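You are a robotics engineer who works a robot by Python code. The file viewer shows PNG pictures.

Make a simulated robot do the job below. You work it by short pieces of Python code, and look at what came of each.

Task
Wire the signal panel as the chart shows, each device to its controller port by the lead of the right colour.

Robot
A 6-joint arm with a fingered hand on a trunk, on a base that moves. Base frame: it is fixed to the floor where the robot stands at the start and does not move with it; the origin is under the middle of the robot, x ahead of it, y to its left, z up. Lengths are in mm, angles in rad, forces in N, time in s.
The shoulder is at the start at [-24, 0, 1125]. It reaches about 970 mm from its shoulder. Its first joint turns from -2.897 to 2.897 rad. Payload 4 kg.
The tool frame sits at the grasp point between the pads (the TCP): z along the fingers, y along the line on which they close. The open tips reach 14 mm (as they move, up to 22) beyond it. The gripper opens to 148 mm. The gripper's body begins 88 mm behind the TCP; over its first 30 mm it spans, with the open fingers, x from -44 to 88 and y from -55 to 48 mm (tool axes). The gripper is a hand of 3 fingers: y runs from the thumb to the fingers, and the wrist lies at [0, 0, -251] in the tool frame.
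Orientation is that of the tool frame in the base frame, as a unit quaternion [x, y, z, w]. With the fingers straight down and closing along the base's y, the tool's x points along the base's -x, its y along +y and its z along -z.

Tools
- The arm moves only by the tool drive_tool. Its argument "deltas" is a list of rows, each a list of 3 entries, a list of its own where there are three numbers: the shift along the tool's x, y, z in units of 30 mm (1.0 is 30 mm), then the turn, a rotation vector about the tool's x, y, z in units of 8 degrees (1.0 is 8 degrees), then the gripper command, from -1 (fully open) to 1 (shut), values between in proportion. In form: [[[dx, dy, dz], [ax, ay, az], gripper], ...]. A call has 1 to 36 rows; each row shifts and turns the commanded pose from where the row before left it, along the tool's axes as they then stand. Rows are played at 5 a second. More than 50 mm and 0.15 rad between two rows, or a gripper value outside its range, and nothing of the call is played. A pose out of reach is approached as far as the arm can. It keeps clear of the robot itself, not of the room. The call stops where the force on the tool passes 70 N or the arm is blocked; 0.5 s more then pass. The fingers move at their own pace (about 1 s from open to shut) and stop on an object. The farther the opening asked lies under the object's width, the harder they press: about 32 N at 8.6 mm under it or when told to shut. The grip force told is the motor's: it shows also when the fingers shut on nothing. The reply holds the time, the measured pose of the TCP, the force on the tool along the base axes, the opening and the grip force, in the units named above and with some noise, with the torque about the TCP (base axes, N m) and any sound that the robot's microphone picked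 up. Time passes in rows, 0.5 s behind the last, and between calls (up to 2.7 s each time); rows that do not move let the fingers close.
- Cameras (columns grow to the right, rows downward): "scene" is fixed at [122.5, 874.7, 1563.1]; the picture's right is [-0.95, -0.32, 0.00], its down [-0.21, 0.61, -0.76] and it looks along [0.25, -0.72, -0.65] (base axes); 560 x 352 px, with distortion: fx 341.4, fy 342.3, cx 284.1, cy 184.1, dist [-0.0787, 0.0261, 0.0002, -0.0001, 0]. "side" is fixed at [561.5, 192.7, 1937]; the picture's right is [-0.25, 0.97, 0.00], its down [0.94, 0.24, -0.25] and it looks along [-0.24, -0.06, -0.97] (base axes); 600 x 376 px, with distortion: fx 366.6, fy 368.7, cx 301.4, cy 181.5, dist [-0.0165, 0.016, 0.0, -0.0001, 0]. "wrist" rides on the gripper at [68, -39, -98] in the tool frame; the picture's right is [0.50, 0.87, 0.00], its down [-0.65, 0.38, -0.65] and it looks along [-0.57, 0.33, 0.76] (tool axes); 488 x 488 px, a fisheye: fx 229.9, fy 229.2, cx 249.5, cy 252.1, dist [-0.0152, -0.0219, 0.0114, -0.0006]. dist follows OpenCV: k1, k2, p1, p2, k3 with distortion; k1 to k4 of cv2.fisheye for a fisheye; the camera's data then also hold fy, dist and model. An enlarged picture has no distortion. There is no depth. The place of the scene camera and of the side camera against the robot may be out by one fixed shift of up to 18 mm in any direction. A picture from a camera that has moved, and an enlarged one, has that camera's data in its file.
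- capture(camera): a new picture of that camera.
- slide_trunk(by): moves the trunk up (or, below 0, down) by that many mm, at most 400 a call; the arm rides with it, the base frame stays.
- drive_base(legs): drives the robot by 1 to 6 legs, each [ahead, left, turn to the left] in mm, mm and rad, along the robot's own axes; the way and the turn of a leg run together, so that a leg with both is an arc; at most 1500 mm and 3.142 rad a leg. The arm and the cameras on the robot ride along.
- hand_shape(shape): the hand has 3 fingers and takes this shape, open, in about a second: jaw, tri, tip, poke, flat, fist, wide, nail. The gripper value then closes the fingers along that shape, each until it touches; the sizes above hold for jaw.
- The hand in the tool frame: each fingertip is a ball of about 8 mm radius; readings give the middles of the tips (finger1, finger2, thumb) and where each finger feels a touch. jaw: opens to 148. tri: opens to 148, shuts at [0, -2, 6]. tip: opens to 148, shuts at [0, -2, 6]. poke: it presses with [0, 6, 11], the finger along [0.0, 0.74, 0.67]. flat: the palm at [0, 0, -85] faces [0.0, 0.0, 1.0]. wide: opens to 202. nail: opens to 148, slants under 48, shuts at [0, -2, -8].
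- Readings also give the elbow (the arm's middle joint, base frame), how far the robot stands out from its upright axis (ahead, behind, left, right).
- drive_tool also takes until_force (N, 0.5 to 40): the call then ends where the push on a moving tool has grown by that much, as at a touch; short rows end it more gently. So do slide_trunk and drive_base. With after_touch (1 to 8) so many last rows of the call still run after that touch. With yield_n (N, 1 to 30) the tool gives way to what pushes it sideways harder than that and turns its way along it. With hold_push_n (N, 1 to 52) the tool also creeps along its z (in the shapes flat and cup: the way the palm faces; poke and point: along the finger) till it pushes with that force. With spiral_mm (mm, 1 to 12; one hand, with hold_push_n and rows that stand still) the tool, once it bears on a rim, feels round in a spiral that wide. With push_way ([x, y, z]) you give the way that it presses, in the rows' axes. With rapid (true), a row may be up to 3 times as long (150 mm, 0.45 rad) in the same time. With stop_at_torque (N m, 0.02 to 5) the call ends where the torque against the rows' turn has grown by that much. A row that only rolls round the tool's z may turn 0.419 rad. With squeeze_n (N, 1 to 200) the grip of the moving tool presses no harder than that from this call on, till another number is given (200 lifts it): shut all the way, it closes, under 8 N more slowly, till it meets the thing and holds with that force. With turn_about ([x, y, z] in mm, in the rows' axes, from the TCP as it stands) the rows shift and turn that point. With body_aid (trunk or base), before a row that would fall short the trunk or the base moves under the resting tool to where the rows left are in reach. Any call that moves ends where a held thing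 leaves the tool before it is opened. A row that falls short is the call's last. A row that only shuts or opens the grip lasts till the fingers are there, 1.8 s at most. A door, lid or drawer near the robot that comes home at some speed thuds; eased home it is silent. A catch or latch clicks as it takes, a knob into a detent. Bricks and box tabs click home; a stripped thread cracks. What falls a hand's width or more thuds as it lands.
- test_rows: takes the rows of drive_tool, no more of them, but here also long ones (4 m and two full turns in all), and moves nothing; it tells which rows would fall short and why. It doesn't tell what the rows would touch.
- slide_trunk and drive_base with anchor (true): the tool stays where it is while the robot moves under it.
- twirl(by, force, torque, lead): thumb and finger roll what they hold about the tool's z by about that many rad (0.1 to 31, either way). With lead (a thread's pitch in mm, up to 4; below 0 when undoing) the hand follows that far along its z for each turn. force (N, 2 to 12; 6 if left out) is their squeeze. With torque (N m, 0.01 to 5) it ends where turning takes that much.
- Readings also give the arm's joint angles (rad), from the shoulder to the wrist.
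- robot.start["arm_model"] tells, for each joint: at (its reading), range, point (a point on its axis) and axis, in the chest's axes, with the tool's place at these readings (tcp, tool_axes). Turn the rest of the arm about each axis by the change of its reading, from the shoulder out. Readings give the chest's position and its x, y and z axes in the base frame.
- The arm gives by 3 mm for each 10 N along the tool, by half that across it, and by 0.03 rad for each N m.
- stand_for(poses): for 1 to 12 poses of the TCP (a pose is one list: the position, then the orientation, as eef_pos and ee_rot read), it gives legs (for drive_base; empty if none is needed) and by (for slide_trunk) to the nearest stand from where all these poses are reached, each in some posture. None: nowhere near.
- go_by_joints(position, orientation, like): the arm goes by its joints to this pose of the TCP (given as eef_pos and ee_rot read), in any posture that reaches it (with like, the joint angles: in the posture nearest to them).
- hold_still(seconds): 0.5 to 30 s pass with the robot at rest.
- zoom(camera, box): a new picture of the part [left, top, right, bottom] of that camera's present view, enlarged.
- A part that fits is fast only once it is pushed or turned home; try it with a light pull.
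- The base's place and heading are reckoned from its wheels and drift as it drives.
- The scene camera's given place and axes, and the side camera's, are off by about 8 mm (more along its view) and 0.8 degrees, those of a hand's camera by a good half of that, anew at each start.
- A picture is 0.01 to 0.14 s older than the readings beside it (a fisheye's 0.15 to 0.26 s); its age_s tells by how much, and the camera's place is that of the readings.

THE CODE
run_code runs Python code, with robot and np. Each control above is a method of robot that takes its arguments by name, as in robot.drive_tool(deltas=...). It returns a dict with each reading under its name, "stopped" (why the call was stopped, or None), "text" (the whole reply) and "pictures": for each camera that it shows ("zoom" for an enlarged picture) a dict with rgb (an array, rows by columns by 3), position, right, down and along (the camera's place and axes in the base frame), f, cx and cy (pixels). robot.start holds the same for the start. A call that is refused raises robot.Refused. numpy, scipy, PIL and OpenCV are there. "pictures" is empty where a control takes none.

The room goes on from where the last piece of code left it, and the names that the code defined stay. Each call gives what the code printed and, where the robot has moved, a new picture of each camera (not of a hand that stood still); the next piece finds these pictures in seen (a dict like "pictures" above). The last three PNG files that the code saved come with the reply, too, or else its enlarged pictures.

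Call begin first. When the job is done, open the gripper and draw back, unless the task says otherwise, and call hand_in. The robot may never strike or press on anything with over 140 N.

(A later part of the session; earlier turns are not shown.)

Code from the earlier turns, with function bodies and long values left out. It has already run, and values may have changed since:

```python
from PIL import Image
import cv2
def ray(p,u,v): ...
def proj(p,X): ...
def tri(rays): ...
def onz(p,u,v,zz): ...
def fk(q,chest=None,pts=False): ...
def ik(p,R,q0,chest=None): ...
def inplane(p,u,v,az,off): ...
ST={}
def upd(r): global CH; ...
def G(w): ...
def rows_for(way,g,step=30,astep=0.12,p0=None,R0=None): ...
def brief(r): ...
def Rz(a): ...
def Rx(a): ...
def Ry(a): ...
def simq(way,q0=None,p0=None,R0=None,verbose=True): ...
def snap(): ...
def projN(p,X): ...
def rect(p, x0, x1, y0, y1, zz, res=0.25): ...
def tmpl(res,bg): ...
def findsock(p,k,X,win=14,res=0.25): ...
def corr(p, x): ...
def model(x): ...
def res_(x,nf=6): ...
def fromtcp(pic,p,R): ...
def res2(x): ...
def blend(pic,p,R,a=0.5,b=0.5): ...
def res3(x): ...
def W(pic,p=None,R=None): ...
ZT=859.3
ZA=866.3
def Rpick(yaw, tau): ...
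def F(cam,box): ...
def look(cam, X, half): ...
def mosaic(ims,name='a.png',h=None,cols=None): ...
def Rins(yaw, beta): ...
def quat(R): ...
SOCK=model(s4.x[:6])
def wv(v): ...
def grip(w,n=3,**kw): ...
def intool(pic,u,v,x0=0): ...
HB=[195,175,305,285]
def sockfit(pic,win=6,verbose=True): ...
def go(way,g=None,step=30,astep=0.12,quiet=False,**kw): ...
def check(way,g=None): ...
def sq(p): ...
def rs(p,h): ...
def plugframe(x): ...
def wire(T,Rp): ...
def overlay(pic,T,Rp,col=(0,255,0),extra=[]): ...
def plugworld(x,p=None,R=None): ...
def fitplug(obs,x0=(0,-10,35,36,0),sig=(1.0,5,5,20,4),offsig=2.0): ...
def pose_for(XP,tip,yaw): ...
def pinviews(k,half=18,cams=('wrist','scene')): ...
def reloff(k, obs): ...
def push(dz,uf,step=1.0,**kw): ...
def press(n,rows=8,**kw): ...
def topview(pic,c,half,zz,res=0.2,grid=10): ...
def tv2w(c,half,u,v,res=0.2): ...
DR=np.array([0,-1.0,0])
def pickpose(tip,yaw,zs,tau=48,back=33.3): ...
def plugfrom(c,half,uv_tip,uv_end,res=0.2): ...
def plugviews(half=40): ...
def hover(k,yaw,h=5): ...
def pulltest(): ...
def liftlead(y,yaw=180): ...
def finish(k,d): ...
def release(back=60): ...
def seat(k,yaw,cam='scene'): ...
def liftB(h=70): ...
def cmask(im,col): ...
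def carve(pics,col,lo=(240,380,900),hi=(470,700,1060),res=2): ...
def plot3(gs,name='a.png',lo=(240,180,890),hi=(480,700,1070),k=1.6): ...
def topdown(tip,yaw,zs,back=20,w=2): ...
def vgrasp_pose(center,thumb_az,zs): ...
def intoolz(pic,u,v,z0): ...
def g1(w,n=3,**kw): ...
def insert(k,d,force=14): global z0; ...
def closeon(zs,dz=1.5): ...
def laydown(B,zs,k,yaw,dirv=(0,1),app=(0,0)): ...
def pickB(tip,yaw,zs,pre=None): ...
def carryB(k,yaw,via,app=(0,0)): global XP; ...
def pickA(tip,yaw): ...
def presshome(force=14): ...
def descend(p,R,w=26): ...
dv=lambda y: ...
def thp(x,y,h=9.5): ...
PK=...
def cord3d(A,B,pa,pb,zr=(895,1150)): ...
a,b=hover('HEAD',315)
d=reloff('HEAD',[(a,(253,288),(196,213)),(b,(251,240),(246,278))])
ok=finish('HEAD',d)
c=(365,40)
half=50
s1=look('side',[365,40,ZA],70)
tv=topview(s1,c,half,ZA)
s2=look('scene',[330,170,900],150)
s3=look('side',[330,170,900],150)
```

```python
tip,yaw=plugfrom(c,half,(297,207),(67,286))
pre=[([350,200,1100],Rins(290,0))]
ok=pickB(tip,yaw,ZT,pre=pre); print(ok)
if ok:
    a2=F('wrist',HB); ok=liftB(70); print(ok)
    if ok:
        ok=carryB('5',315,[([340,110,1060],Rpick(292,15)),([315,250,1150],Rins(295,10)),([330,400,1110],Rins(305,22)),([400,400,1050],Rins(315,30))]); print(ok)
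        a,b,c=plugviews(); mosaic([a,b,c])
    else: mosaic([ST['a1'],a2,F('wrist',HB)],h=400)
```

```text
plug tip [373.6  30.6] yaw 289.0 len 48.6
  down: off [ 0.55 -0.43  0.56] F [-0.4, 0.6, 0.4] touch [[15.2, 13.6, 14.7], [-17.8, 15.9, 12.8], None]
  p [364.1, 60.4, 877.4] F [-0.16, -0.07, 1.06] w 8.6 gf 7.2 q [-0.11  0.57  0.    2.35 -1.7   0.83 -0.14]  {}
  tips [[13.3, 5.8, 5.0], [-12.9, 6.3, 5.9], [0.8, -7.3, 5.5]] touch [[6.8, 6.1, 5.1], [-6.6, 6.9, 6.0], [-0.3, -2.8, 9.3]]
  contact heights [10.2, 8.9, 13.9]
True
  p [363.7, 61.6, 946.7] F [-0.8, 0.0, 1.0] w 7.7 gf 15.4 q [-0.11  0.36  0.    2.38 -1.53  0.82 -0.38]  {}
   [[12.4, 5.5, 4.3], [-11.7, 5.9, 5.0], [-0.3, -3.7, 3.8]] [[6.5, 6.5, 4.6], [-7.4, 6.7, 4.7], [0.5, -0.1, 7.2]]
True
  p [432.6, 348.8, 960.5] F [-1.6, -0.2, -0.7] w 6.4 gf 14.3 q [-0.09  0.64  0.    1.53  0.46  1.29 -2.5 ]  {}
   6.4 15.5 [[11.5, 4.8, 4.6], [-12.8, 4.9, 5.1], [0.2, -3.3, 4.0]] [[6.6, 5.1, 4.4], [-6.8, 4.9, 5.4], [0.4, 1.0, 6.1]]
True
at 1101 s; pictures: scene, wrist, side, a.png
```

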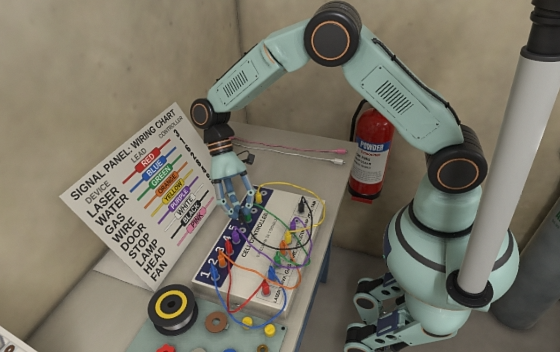

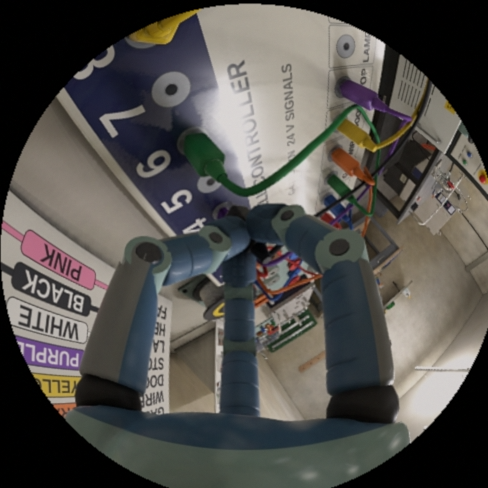

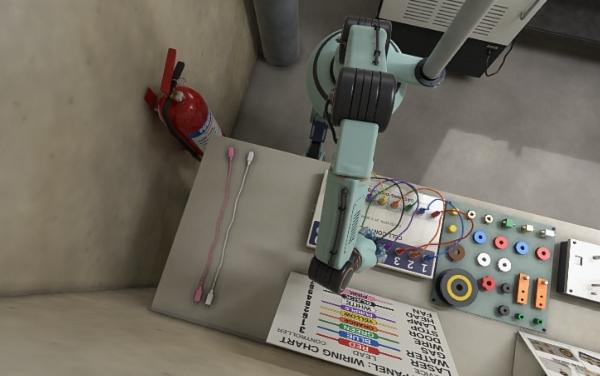

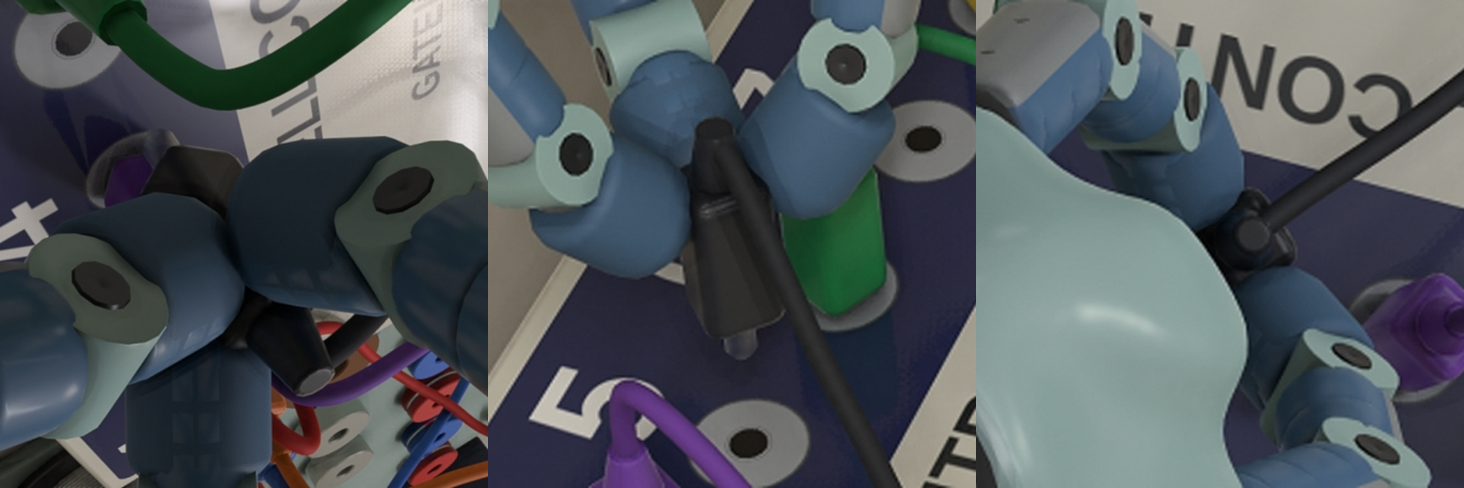

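```python
XP,off=fitplug([(a,2.2,162,146,2.5),(a,49,314,380,1.5),(a,39,274,327,4),(b,2.2,740-488,345,2),(b,39,718-488,180,3),(b,49,714-488,128,1.5),(c,49,1253-976,235,2)],sig=(1.5,6,6,20,5))
a,b=hover('5',315)
```

```text
plug [-0.44 -8.67 38.23 30.82 -1.33  0.42  1.09 -0.48] res [-0.22  0.37 -0.14  0.14  0.67 -0.9   0.25  0.04  0.16 -1.21 -1.15  0.69 -0.37 -1.16 -0.29  0.22  0.54 -0.26 -0.27  0.21  0.55 -0.24]
at 1103 s; pictures: scene, wrist, side, a.png
```

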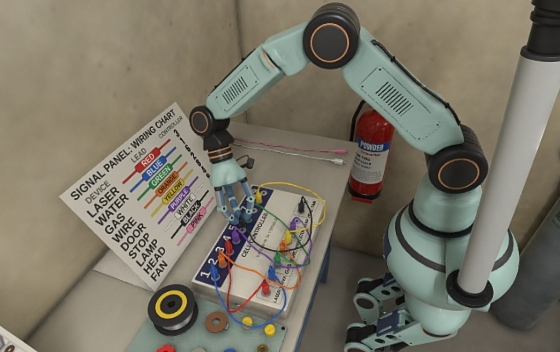

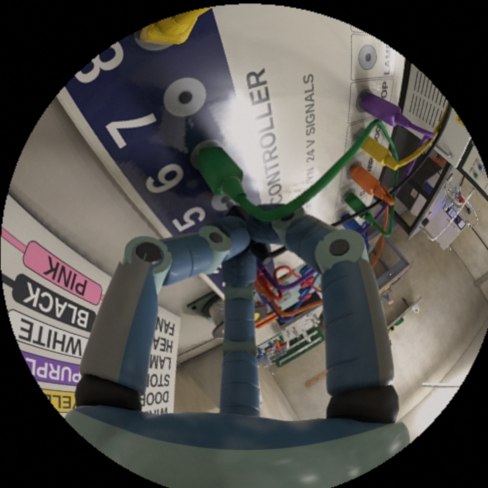

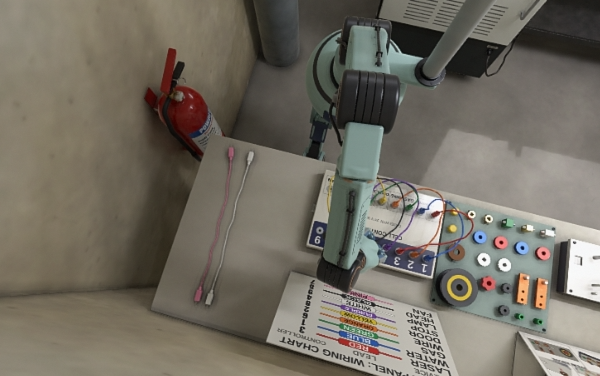

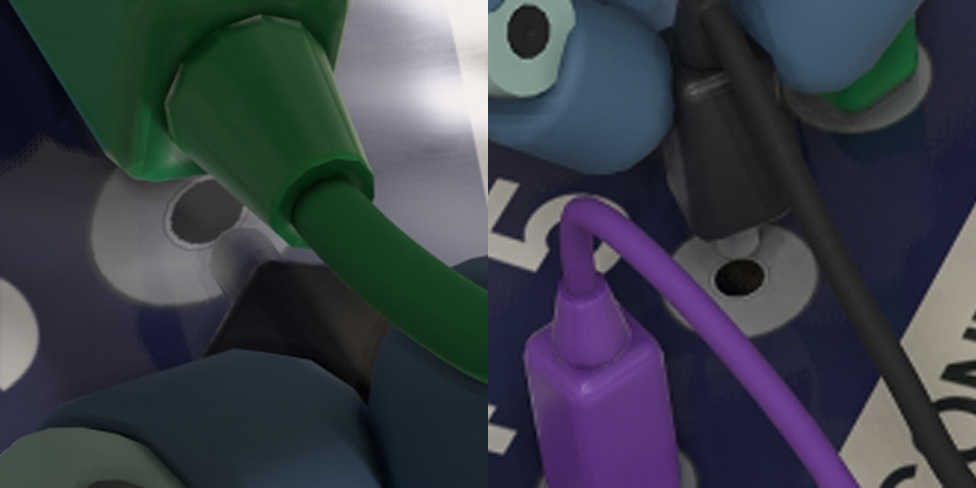

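```python
d=reloff('5',[(a,(241,257),(206,212)),(b,(252,241),(252,277))])
ok=finish('5',d); print(ok)
```

```text
hole seen at [-0.03 -1.69]
   hole seen at [-0.55  0.1 ]
   pin rel [-0.37 -0.52  6.54] [0.05480483797324082, 0.054804837973271556]
  p [433.6, 350.0, 934.3] F [0.2, 0.4, 1.4] w 6.3 gf 14.9 q [-0.12  0.66  0.    1.55  0.41  1.2  -2.46] STOP:stopped in row 9: the force on the tool changed by as much as was asked; the commanded pose now lies on the row's line, as far along as the tool got {}
    ['moment: [0.01, -0.02, 0.0]', 'touch: [[6.8, 5.3, 4.9], [-6.8, 5.9, 4.9], [0.0, 1.7, 6.0]]']
depth 4.0
  p [435.0, 351.6, 930.7] F [0.95, -0.57, 8.51] w 6.0 gf 15.4 q [-0.12  0.67  0.    1.55  0.42  1.2  -2.47]  {}
    ['moment: [0.07, 0.07, 0.01]', 'fingertips: [[11.9, 6.6, 4.6], [-12.4, 6.5, 5.1], [-0.1, -2.4, 3.0]]', 'touch: [[7.4, 7.0, 4.8], [-6.5, 5.5, 5.0], [0.2, 3.3, 5.8]]']
depth 7.6
  p [435.3, 349.0, 926.4] F [0.85, -1.07, 10.96] w 6.2 gf 14.5 q [-0.12  0.67  0.    1.55  0.42  1.19 -2.47]  {'heard': 'snap'}
    ['moment: [0.09, 0.08, -0.02]', 'fingertips: [[11.9, 6.6, 4.6], [-12.4, 6.5, 5.1], [0.0, -1.0, 2.9]]', 'touch: [[6.9, 6.2, 5.3], [-7.0, 4.8, 4.4], [0.3, 3.4, 5.0]]', 'heard: snap']
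depth 11.9
snap: True
  p [435.4, 350.9, 928.7] F [-0.29, -0.14, -2.22] w 5.7 gf 15.0 q [-0.12  0.67  0.    1.55  0.41  1.19 -2.47]  {}
  pull: rose 2.3
  p [435.3, 350.9, 929.0] F [0.07, -0.22, -0.56] w 23.2 gf 0.1 q [-0.12  0.67  0.    1.55  0.41  1.19 -2.47]  {}
  tips [[17.1, 9.8, 6.2], [-16.3, 10.0, 5.9], [-0.4, -19.1, 5.5]] touch None
  p [458.0, 330.0, 1011.0] F [0.1, 0.2, -0.2] w 23.2 gf 0.1 q [-0.08  0.59  0.    1.42  0.38  1.4  -2.41]  {}
True
at 1115 s; pictures: scene, wrist, side
```

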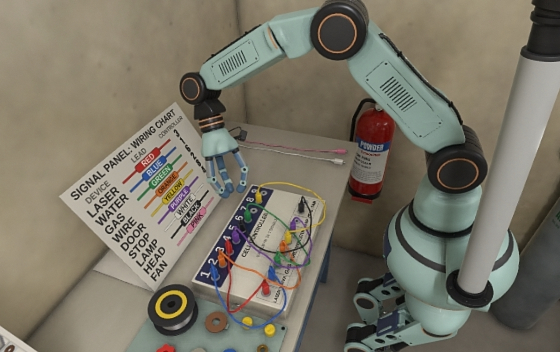

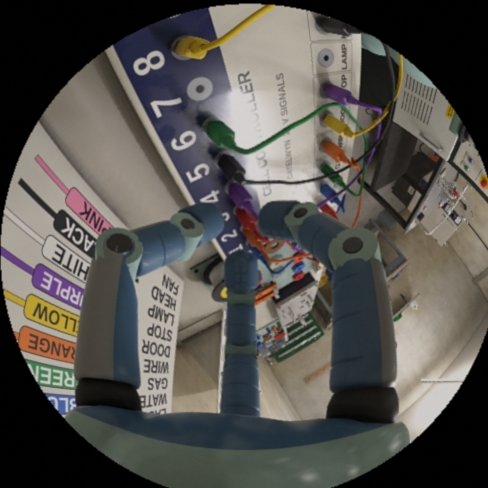

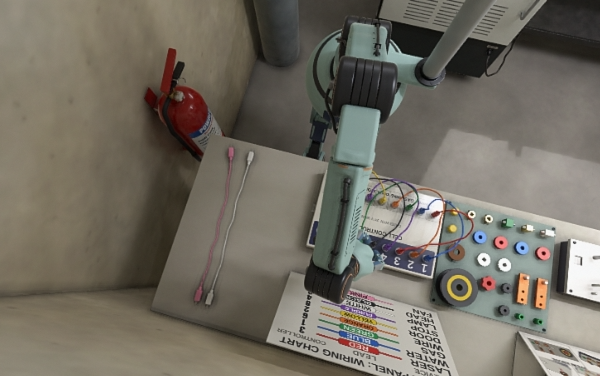

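```python
s3=look('side',[260,-85,ZA],80); tv=topview(s3,(260,-88),50,ZA)
r=go([([430,250,1110],Rins(295,15)),([370,40,1100],Rins(240,0))],G(26))
s1=look('side',[350,300,930],150); s2=look('scene',[350,300,930],130)
mosaic([sq(s1),sq(s2),tv],h=620); print(PK)
```

```text
p [368.5, 39.1, 1100.3] F [-0.2, 0.0, -0.8] w 26.3 gf 0.1 q [ 0.41  0.08  0.    1.88  0.06  1.06 -1.48]  {}
{'black': (array([239.92,  29.22]), np.float64(184.6986805172994)), 'white': (array([231.27, -53.91]), np.float64(181.54815769897795)), 'pink': (array([ 233.31, -121.23]), np.float64(194.03624346792645))}
at 1118 s; pictures: scene, wrist, side, a.png
```

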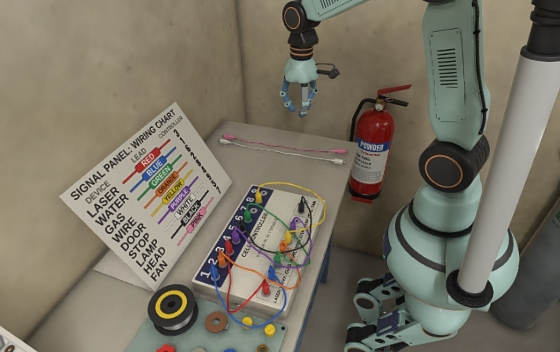

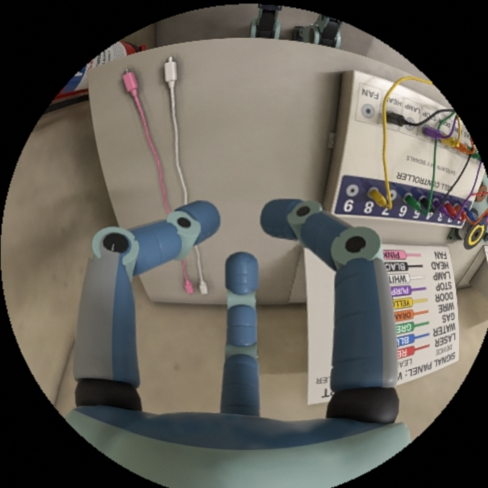

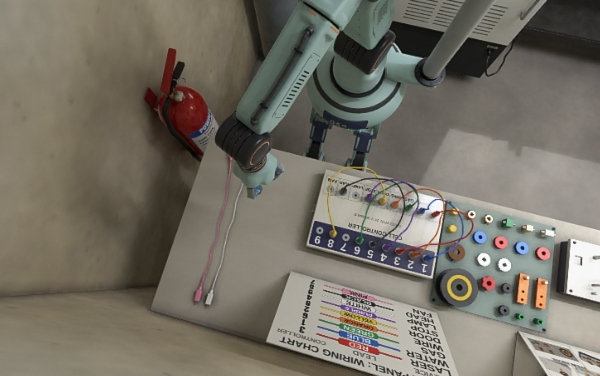

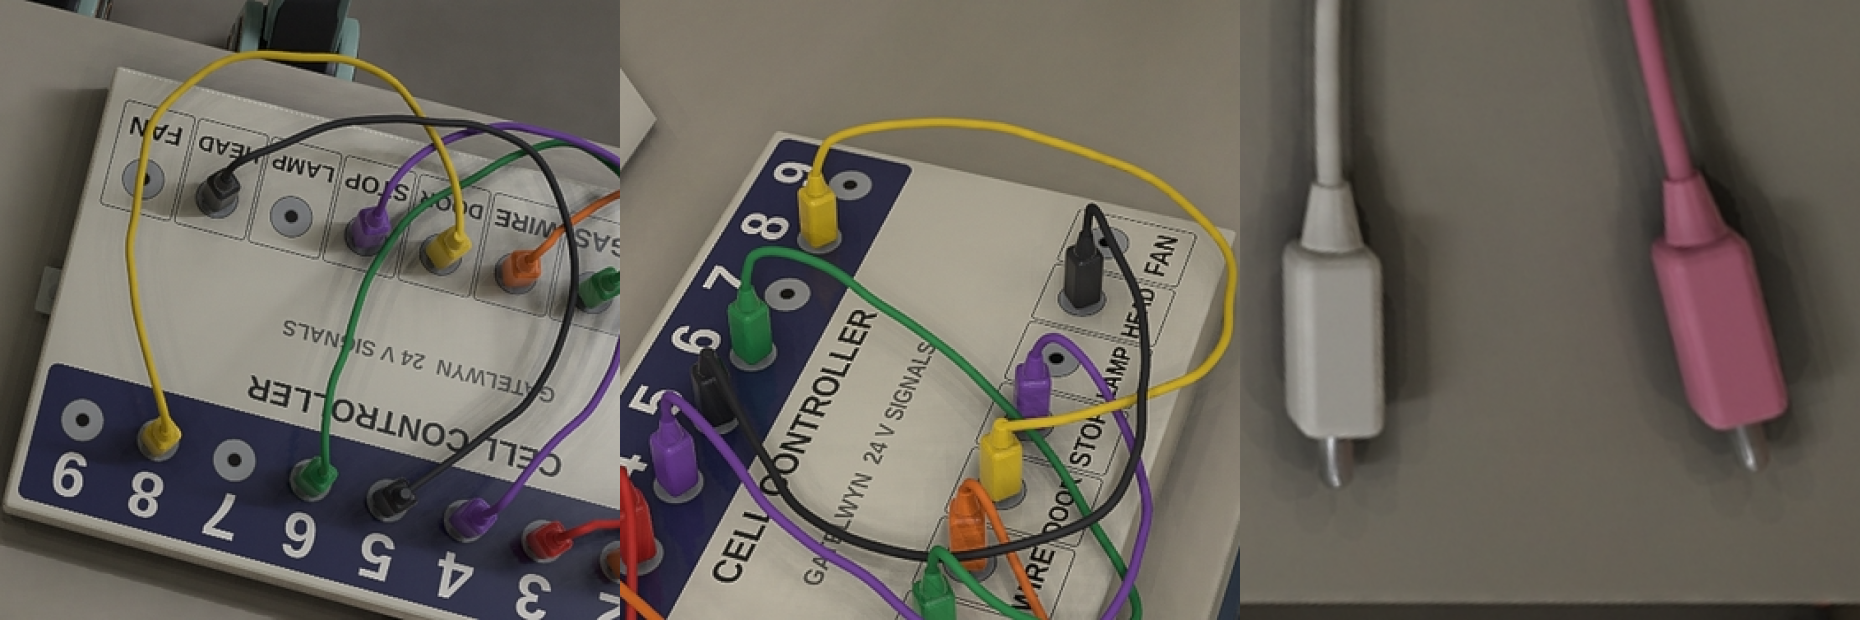

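```python
k=500/620
print(plugfrom((260,-88),50,((1754-1240)*k,472*k),((1681-1240)*k,178*k)))
print(plugfrom((260,-88),50,((1335-1240)*k,488*k),((1330-1240)*k,184*k)))
XP=np.array([0,-9,35,34.5,0.])
ok=pickA(np.array([233.5,-121.0]),194); print(ok)
if ok:
    ok=liftlead(-105,188); print(ok)
```

```text
plug tip [ 233.87 -120.9 ] yaw 193.9 len 48.9
(array([ 233.8 , -120.92]), np.float64(193.94449690180568))
plug tip [231.29 -53.32] yaw 180.9 len 49.0
(array([231.31, -53.32]), np.float64(180.942279833517))
  down: off [-2.1  -1.6   0.56] F [0.5, -0.1, 3.2] touch [[17.1, 15.6, 12.8], [-17.7, 15.4, 13.0], None]
  p [264.4, -115.7, 877.6] F [-0.35, 0.25, 1.58] w 7.8 gf 6.4 q [ 0.51  0.83  0.    1.6  -0.5   1.29 -0.45]  {}
  tips [[13.1, 5.6, 5.5], [-13.2, 5.8, 4.8], [0.4, -8.1, 5.9]] touch [[7.2, 5.7, 6.1], [-7.2, 6.1, 5.1], [0.3, -3.3, 8.5]]
  contact heights [10.0, 10.3, 15.1]
True
  held 6.5 15.6 [[6.9, 6.7, 4.5], [-6.9, 6.3, 5.7], [0.5, 0.2, 6.8]]
  p [390.2, -102.8, 1335.5] F [-0.8, -1.4, 0.3] w 5.7 gf 15.0 q [ 0.77  0.2   0.    1.06  0.23  1.62 -0.73]  {}
True
at 1135 s; pictures: scene, wrist, side, 1056_zoom.png
```

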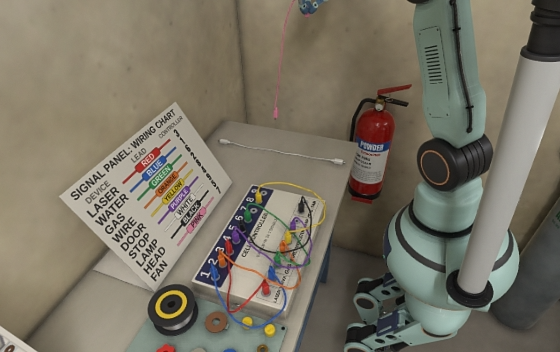

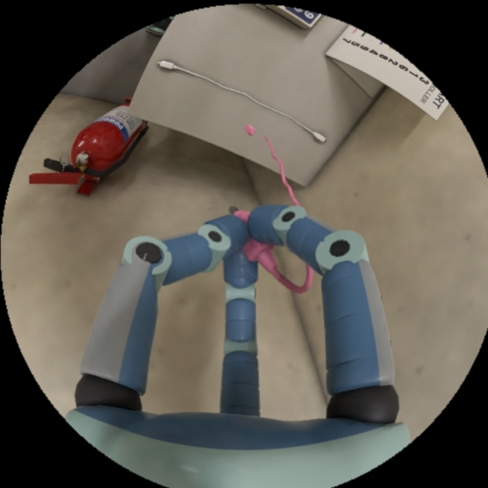

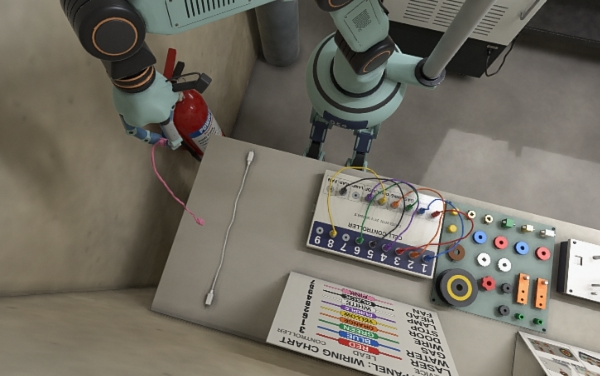

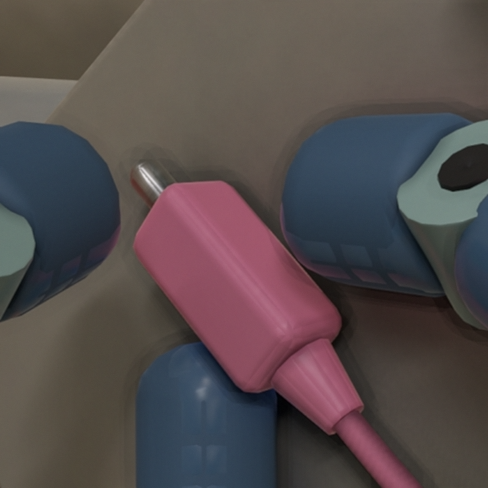

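```python
ok=laydown((420,15),ZT,'FAN',292,app=(0,-35)); print(ok)
a,b,c=plugviews(); mosaic([a,b,c])
```

```text
CHECK 0.066 would fall short: row 2 (row 2: joint 5 at its end (1 is at the shoulder); short by 20.0 mm and 0.419 rad; another posture of the arm reaches the last pose; with body_aid the robot looks for a place from which the rows are in reach) [ 0.35  0.19  0.67  0.23  1.08 -2.75] [ 0.77  0.52  2.12  0.57  2.01 -0.86]
False
at 1138 s; pictures: scene, wrist, side, a.png
```

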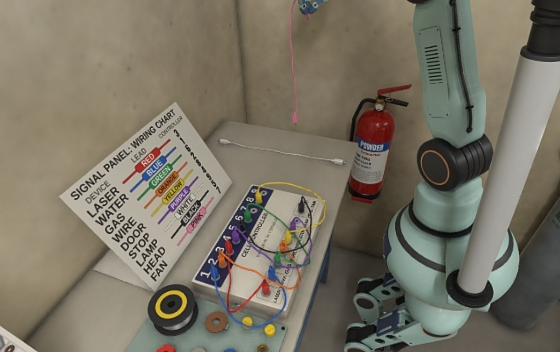

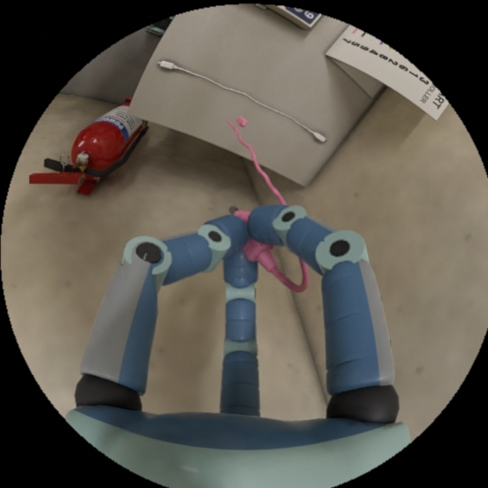

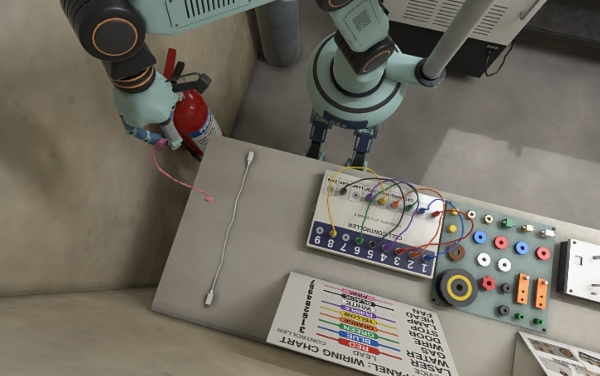

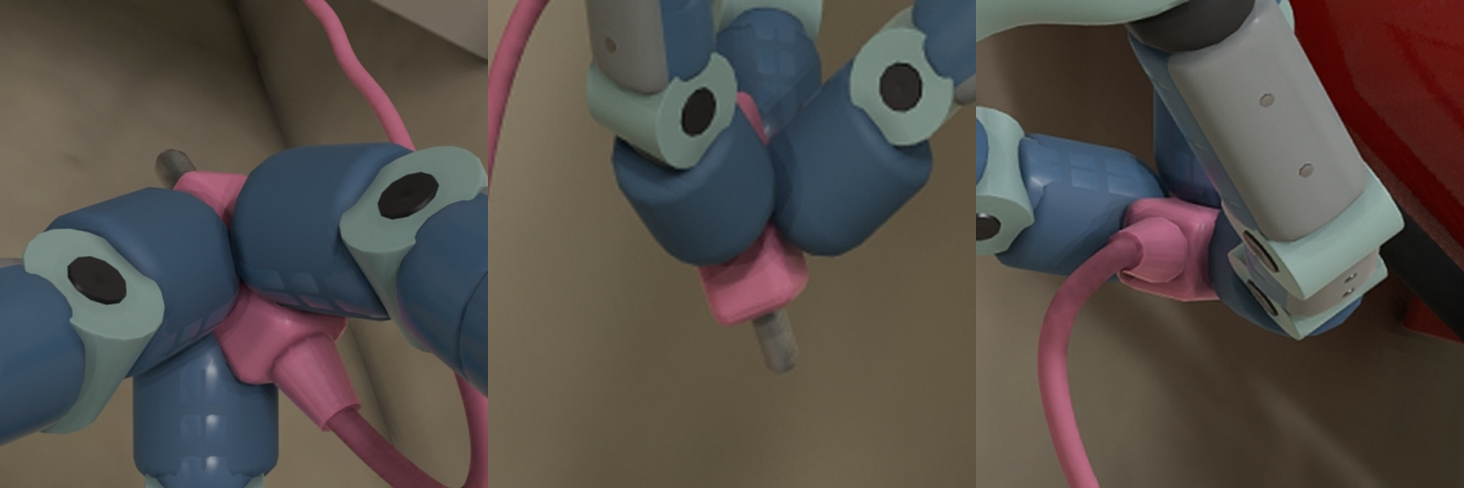

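```python
for Bxy in [(385,10),(370,10),(355,10)]:
    ok=laydown(Bxy,ZT,'FAN',292,app=(0,-35)); print(Bxy,ok)
    if ok or abs(ST['p'][2]-1335)>5: break
a,b,c=plugviews(); mosaic([a,b,c])
```

```text
CHECK 0.025 would fall short: row 2 (row 2: joint 5 at its end (1 is at the shoulder); short by 5.0 mm and 0.14 rad; another posture of the arm reaches the last pose; with body_aid the robot looks for a place from which the rows are in reach) [ 0.35  0.17  0.78  0.23  1.08 -2.75] [ 0.78  0.41  2.12  0.57  2.01 -0.86]
(385, 10) False
  p [304.5, 196.4, 961.2] F [-0.3, -0.3, 0.4] w 5.8 gf 15.6 q [ 0.34  0.35  0.    2.12  0.56  1.08 -2.71]  {}
   5.8 14.9 [[12.8, 6.6, 4.3], [-12.5, 6.3, 4.9], [0.3, -4.4, 3.6]] [[6.9, 6.2, 4.3], [-8.0, 5.9, 5.0], [-0.2, 0.7, 6.9]]
(370, 10) True
at 1178 s; pictures: scene, wrist, side, a.png
```

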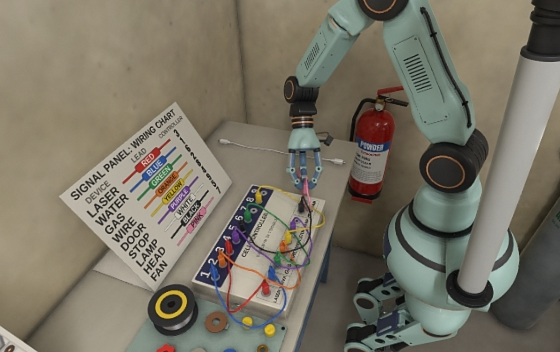

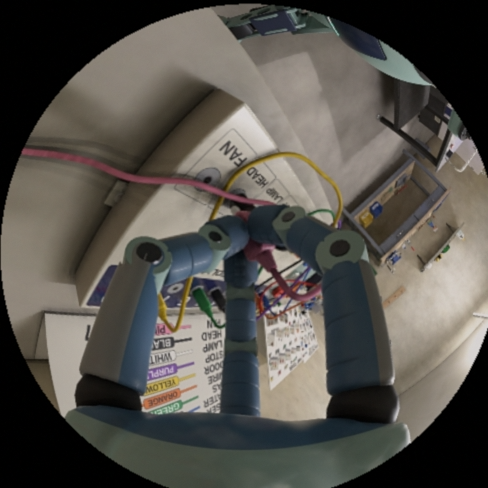

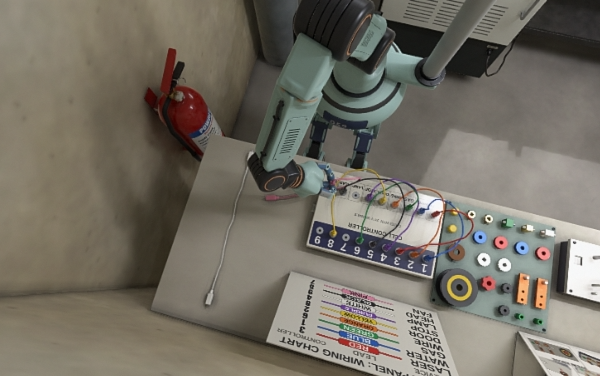

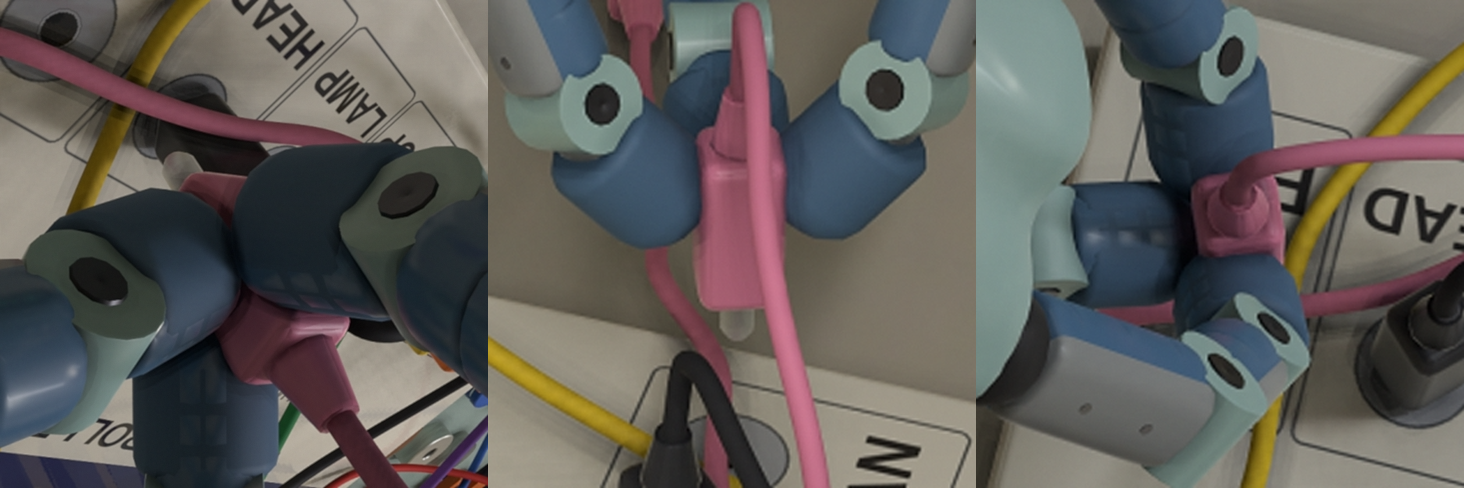

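```python
A=rs(sq(look('side',[310,230,920],75)),800); B=rs(sq(look('scene',[310,230,920],75)),800); Cw=rs(F('wrist',[60,90,380,410]),800)
mosaic([A,B]); Image.fromarray(Cw['rgb']).save('b.png')
for pc in (A,B,Cw): print(projN(pc,SOCK['FAN']))
```

```text
[291.17 343.75]
[481.87 410.63]
[457.94 423.33]
at 1178 s; pictures: a.png, b.png
```

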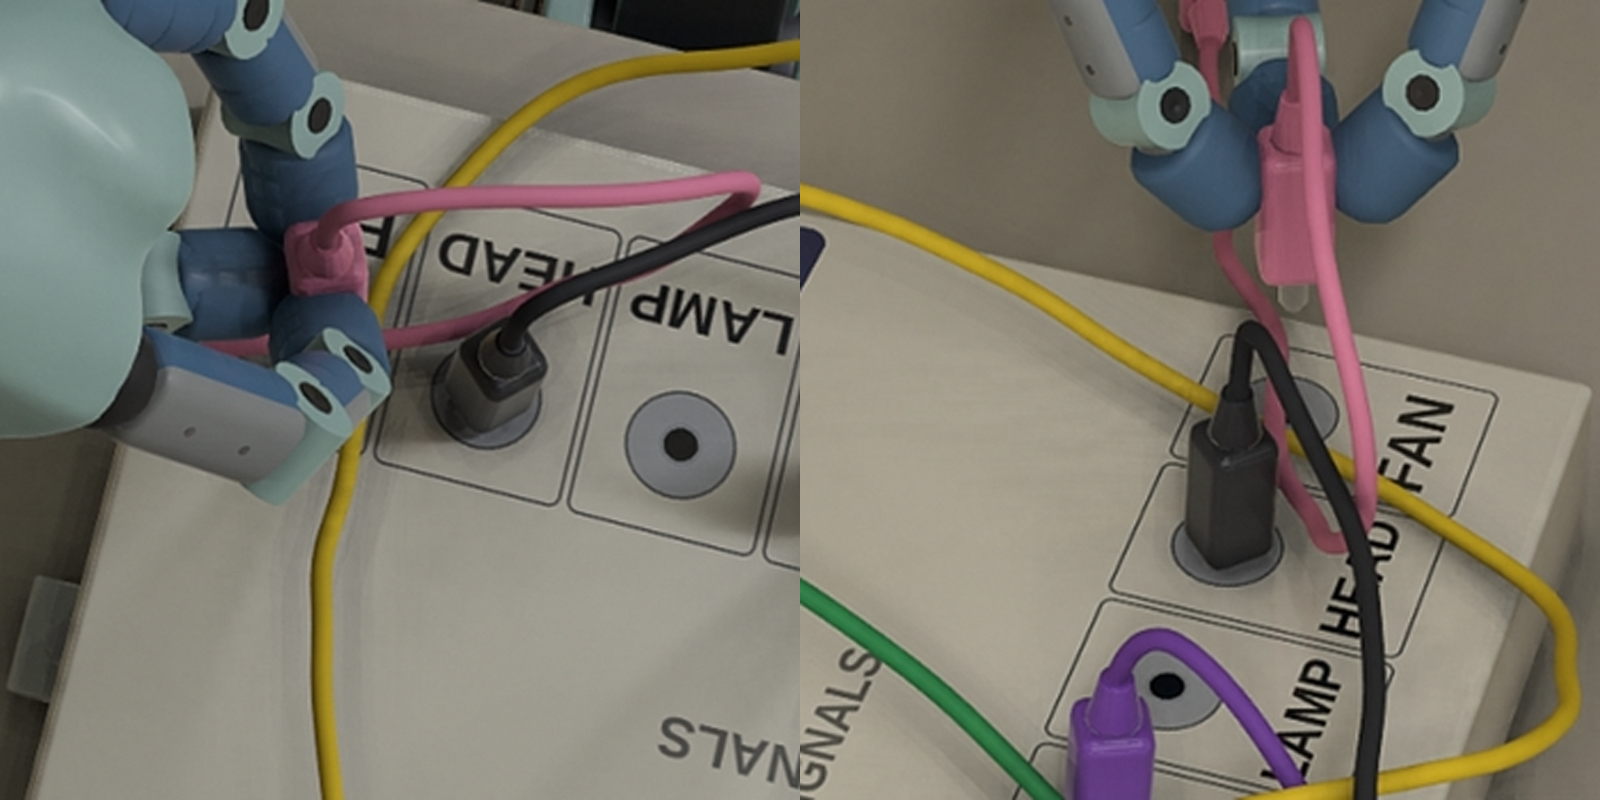

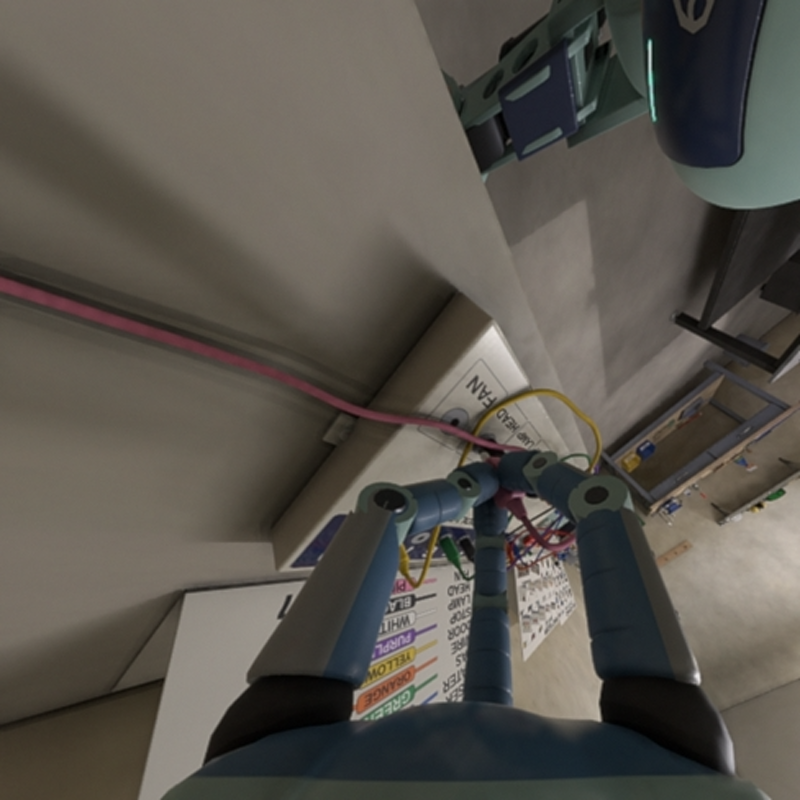

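```python
XP=np.array([0,-9,35,34.5,0.])
S0=SOCK['FAN']+DR
way=[pose_for(XP,S0+[-15,-10,75],305),pose_for(XP,S0+[-60,-15,75],322),pose_for(XP,S0+[-60,-15,30],322)]
print(check(way))
if check(way):
    r=go(way,step=8,astep=0.06); r=upd(robot.hold_still(seconds=1)); print(r.get('touch'))
A=rs(sq(look('side',[300,220,920],90)),700); B=rs(sq(look('scene',[300,220,920],90)),700)
mosaic([A,B])
```

```text
True
  p [249.2, 186.1, 963.5] F [-0.1, 0.1, -0.3] w 5.8 gf 14.5 q [ 0.26  0.32  0.    2.15  0.29  1.13 -2.95]  {}
[[7.0, 5.9, 4.7], [-6.6, 6.0, 4.7], [0.3, 1.4, 7.1]]
at 1183 s; pictures: scene, wrist, side, a.png
```

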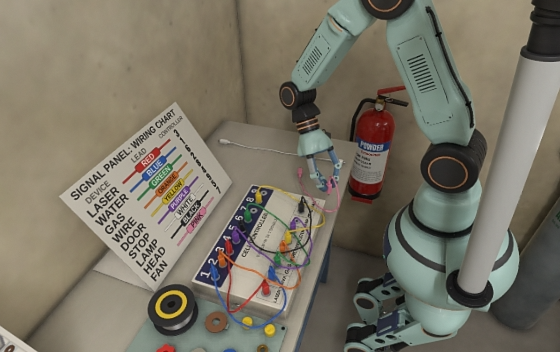

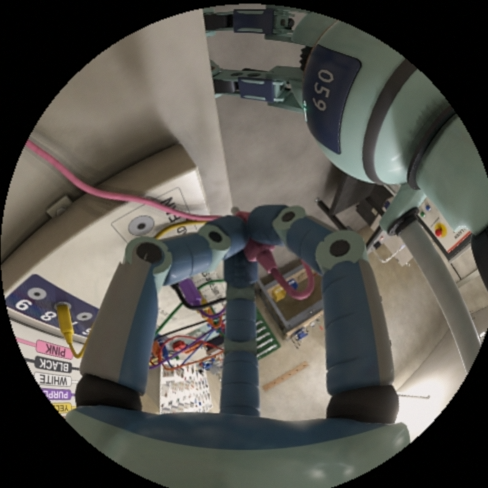

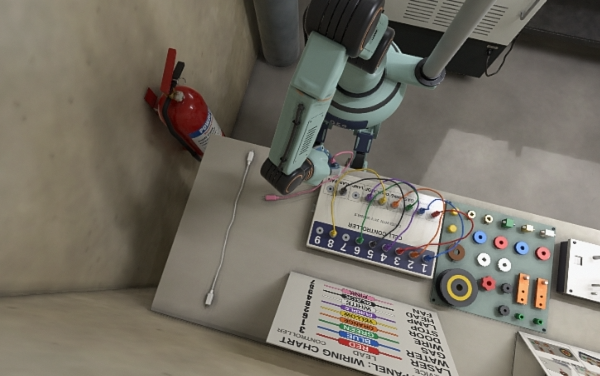

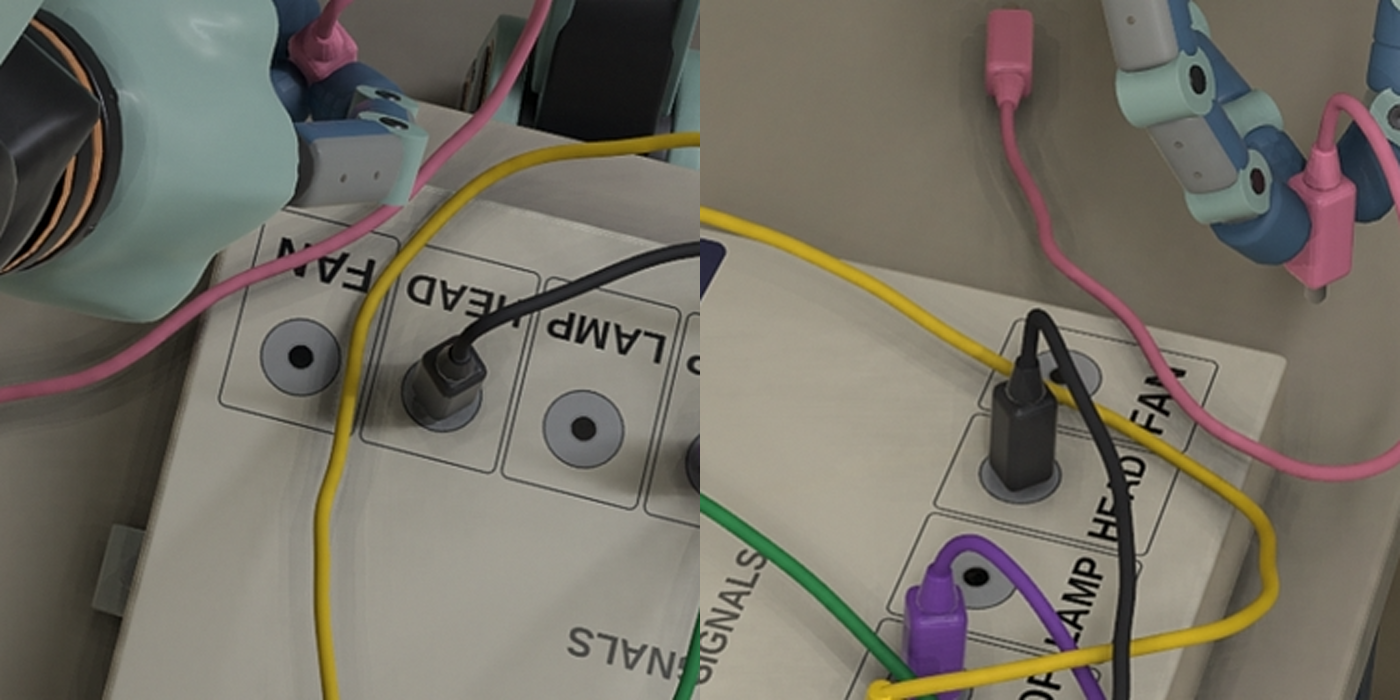

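```python
way=[pose_for(XP,S0+[0,0,26],320)]
r=go(way,step=6,astep=0.06); r=upd(robot.hold_still(seconds=1)); print(r.get('touch'))
a,b,c=plugviews(); mosaic([a,b,c])
```

```text
p [308.8, 197.7, 959.3] F [1.1, -0.3, -0.2] w 5.8 gf 15.5 q [ 0.2   0.42  0.    1.97  0.32  1.19 -2.86]  {}
[[6.9, 6.6, 5.2], [-6.4, 6.0, 4.2], [-0.3, 1.1, 7.3]]
at 1186 s; pictures: scene, wrist, side, a.png
```

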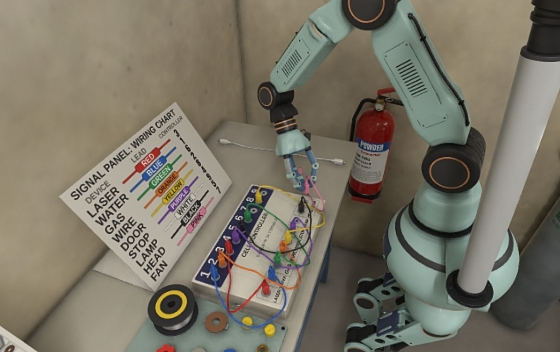

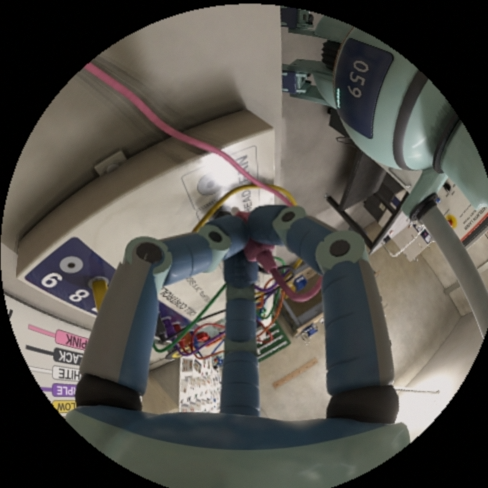

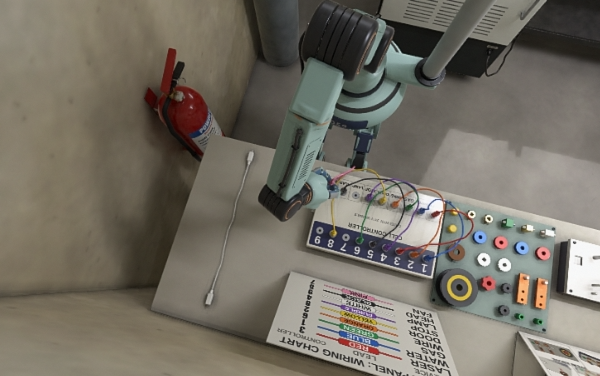

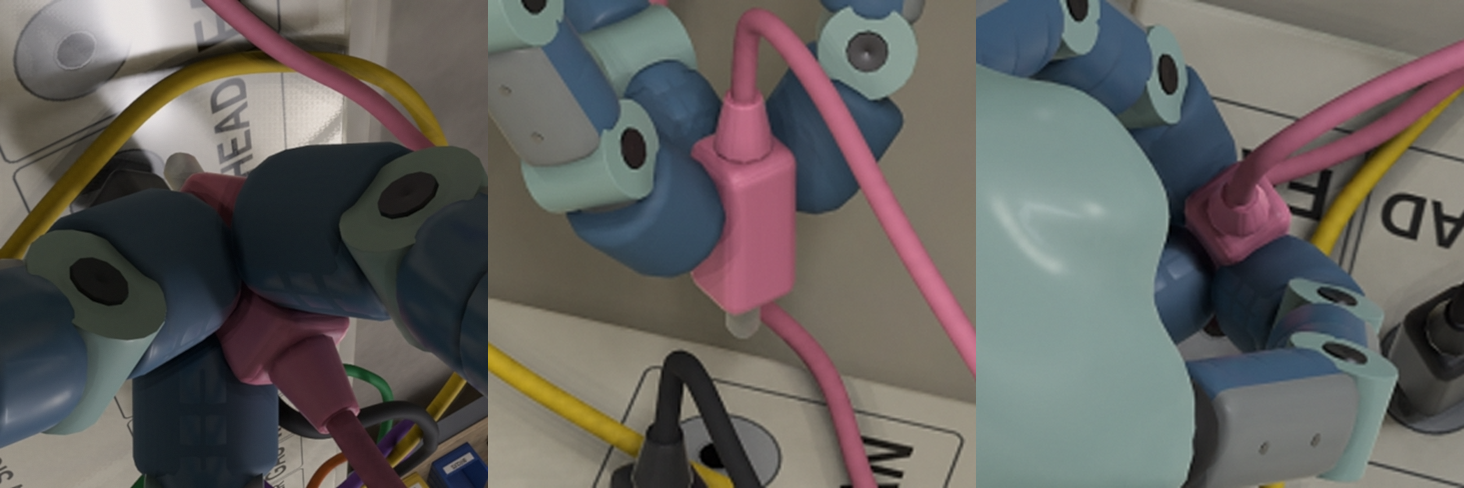

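```python
XP,off=fitplug([(a,2.2,182,170,1.5),(a,49,338,417,2),(a,39,302,355,4),(b,2.2,743-488,322,2),(b,39,744-488,152,3),(b,49,744-488,100,2),(c,49,1238-976,200,3)],sig=(1.5,6,6,20,5))
a,b=hover('FAN',318)
```

```text
plug [-0.01 -5.27 34.59 32.44  0.83 -0.39 -1.13 -0.83] res [ 0.1  -0.3   0.03 -0.04 -0.38  0.57 -0.21  0.29 -0.7  -0.75 -1.14  0.64 -0.36 -2.69 -0.01  0.79 -0.07 -0.18  0.17 -0.19 -0.56 -0.42]
at 1188 s; pictures: scene, wrist, side, a.png
```

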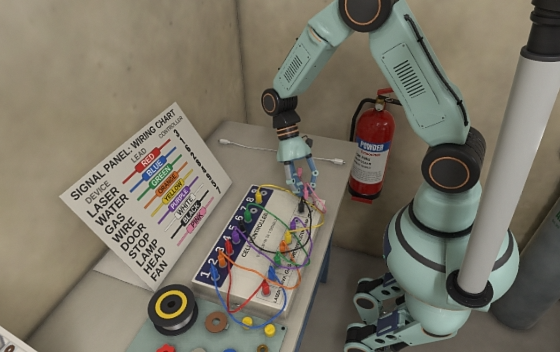

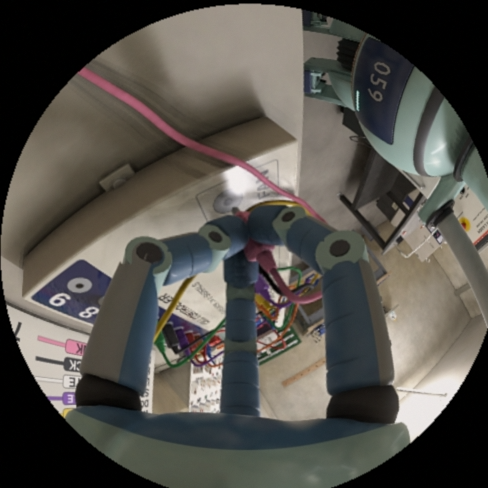

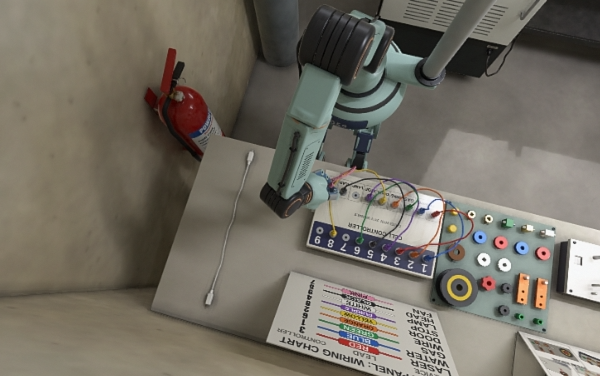

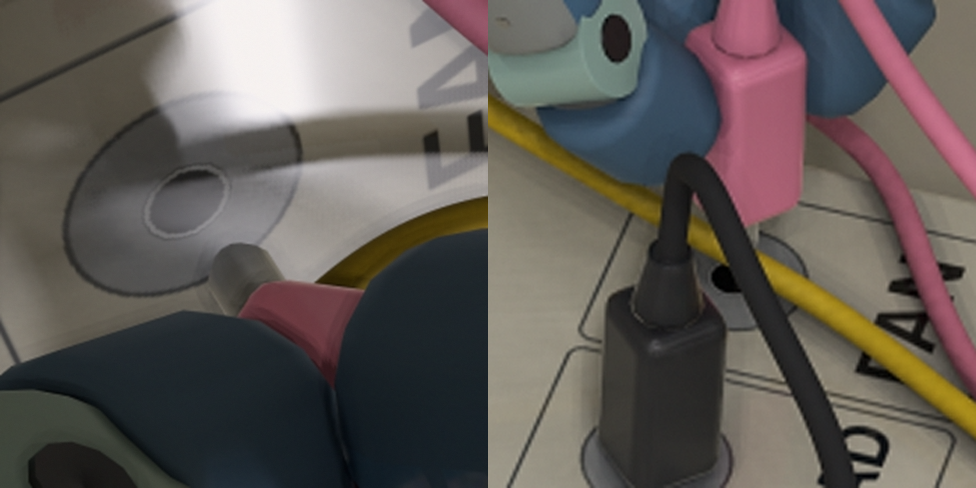

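```python
print(SOCK['FAN'])
def cord3d(A,B,pa,pb,zr=(895,1150),dz=1.0):
    pb=np.array(pb,float); t=np.r_[0,np.cumsum(np.linalg.norm(np.diff(pb,axis=0),axis=1))]; tt=np.linspace(0,t[-1],600)
    Pb=np.stack([np.interp(tt,t,pb[:,0]),np.interp(tt,t,pb[:,1])],1)
    for uv in pa:
        zs=np.arange(zr[0],zr[1],dz); X=np.array([onz(A,*uv,z) for z in zs]); U=projN(B,X)
        D=np.linalg.norm(U[:,None]-Pb[None],axis=2).min(1)
        idx=[i for i in range(1,len(D)-1) if D[i]<=D[i-1] and D[i]<=D[i+1] and D[i]<8]
        print(uv,[np.round(X[i],1).tolist() for i in idx])
cord3d(a,b,[(335,278),(380,243),(430,222),(480,211)],[(0,113),(100,178),(215,238),(310,290),(400,355),(488,422)],zr=(895,950),dz=0.25)
d=reloff('FAN',[(a,(238,273),(187,202)),(b,(252,238),(245,277))])
```

```text
[299.79 207.81 900.21]
(335, 278) [[292.1, 213.5, 907.5]]
(380, 243) [[287.0, 214.3, 905.8]]
(430, 222) [[281.7, 216.5, 904.5]]
(480, 211) [[276.7, 218.6, 904.2]]
   hole seen at [ 0.8  -2.27]
   hole seen at [-0.4   0.35]
   pin rel [-0.7   0.43  8.19] [0.21815914530282268, 0.2181591453028483]
at 1188 s; pictures: none, as the robot has not moved
```

```python
A=rs(sq(look('side',[305,215,905],50)),700); B=rs(sq(look('scene',[305,215,905],50)),700)
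Aim=A['rgb'].copy()
for dy in (0,10,20):
    u=projN(A,SOCK['FAN']+[0,dy,8]); cv2.circle(Aim,(int(u[0]),int(u[1])),4,(255,0,0),-1)
mosaic([Aim,B])
```

```text
at 1188 s; pictures: a.png
```

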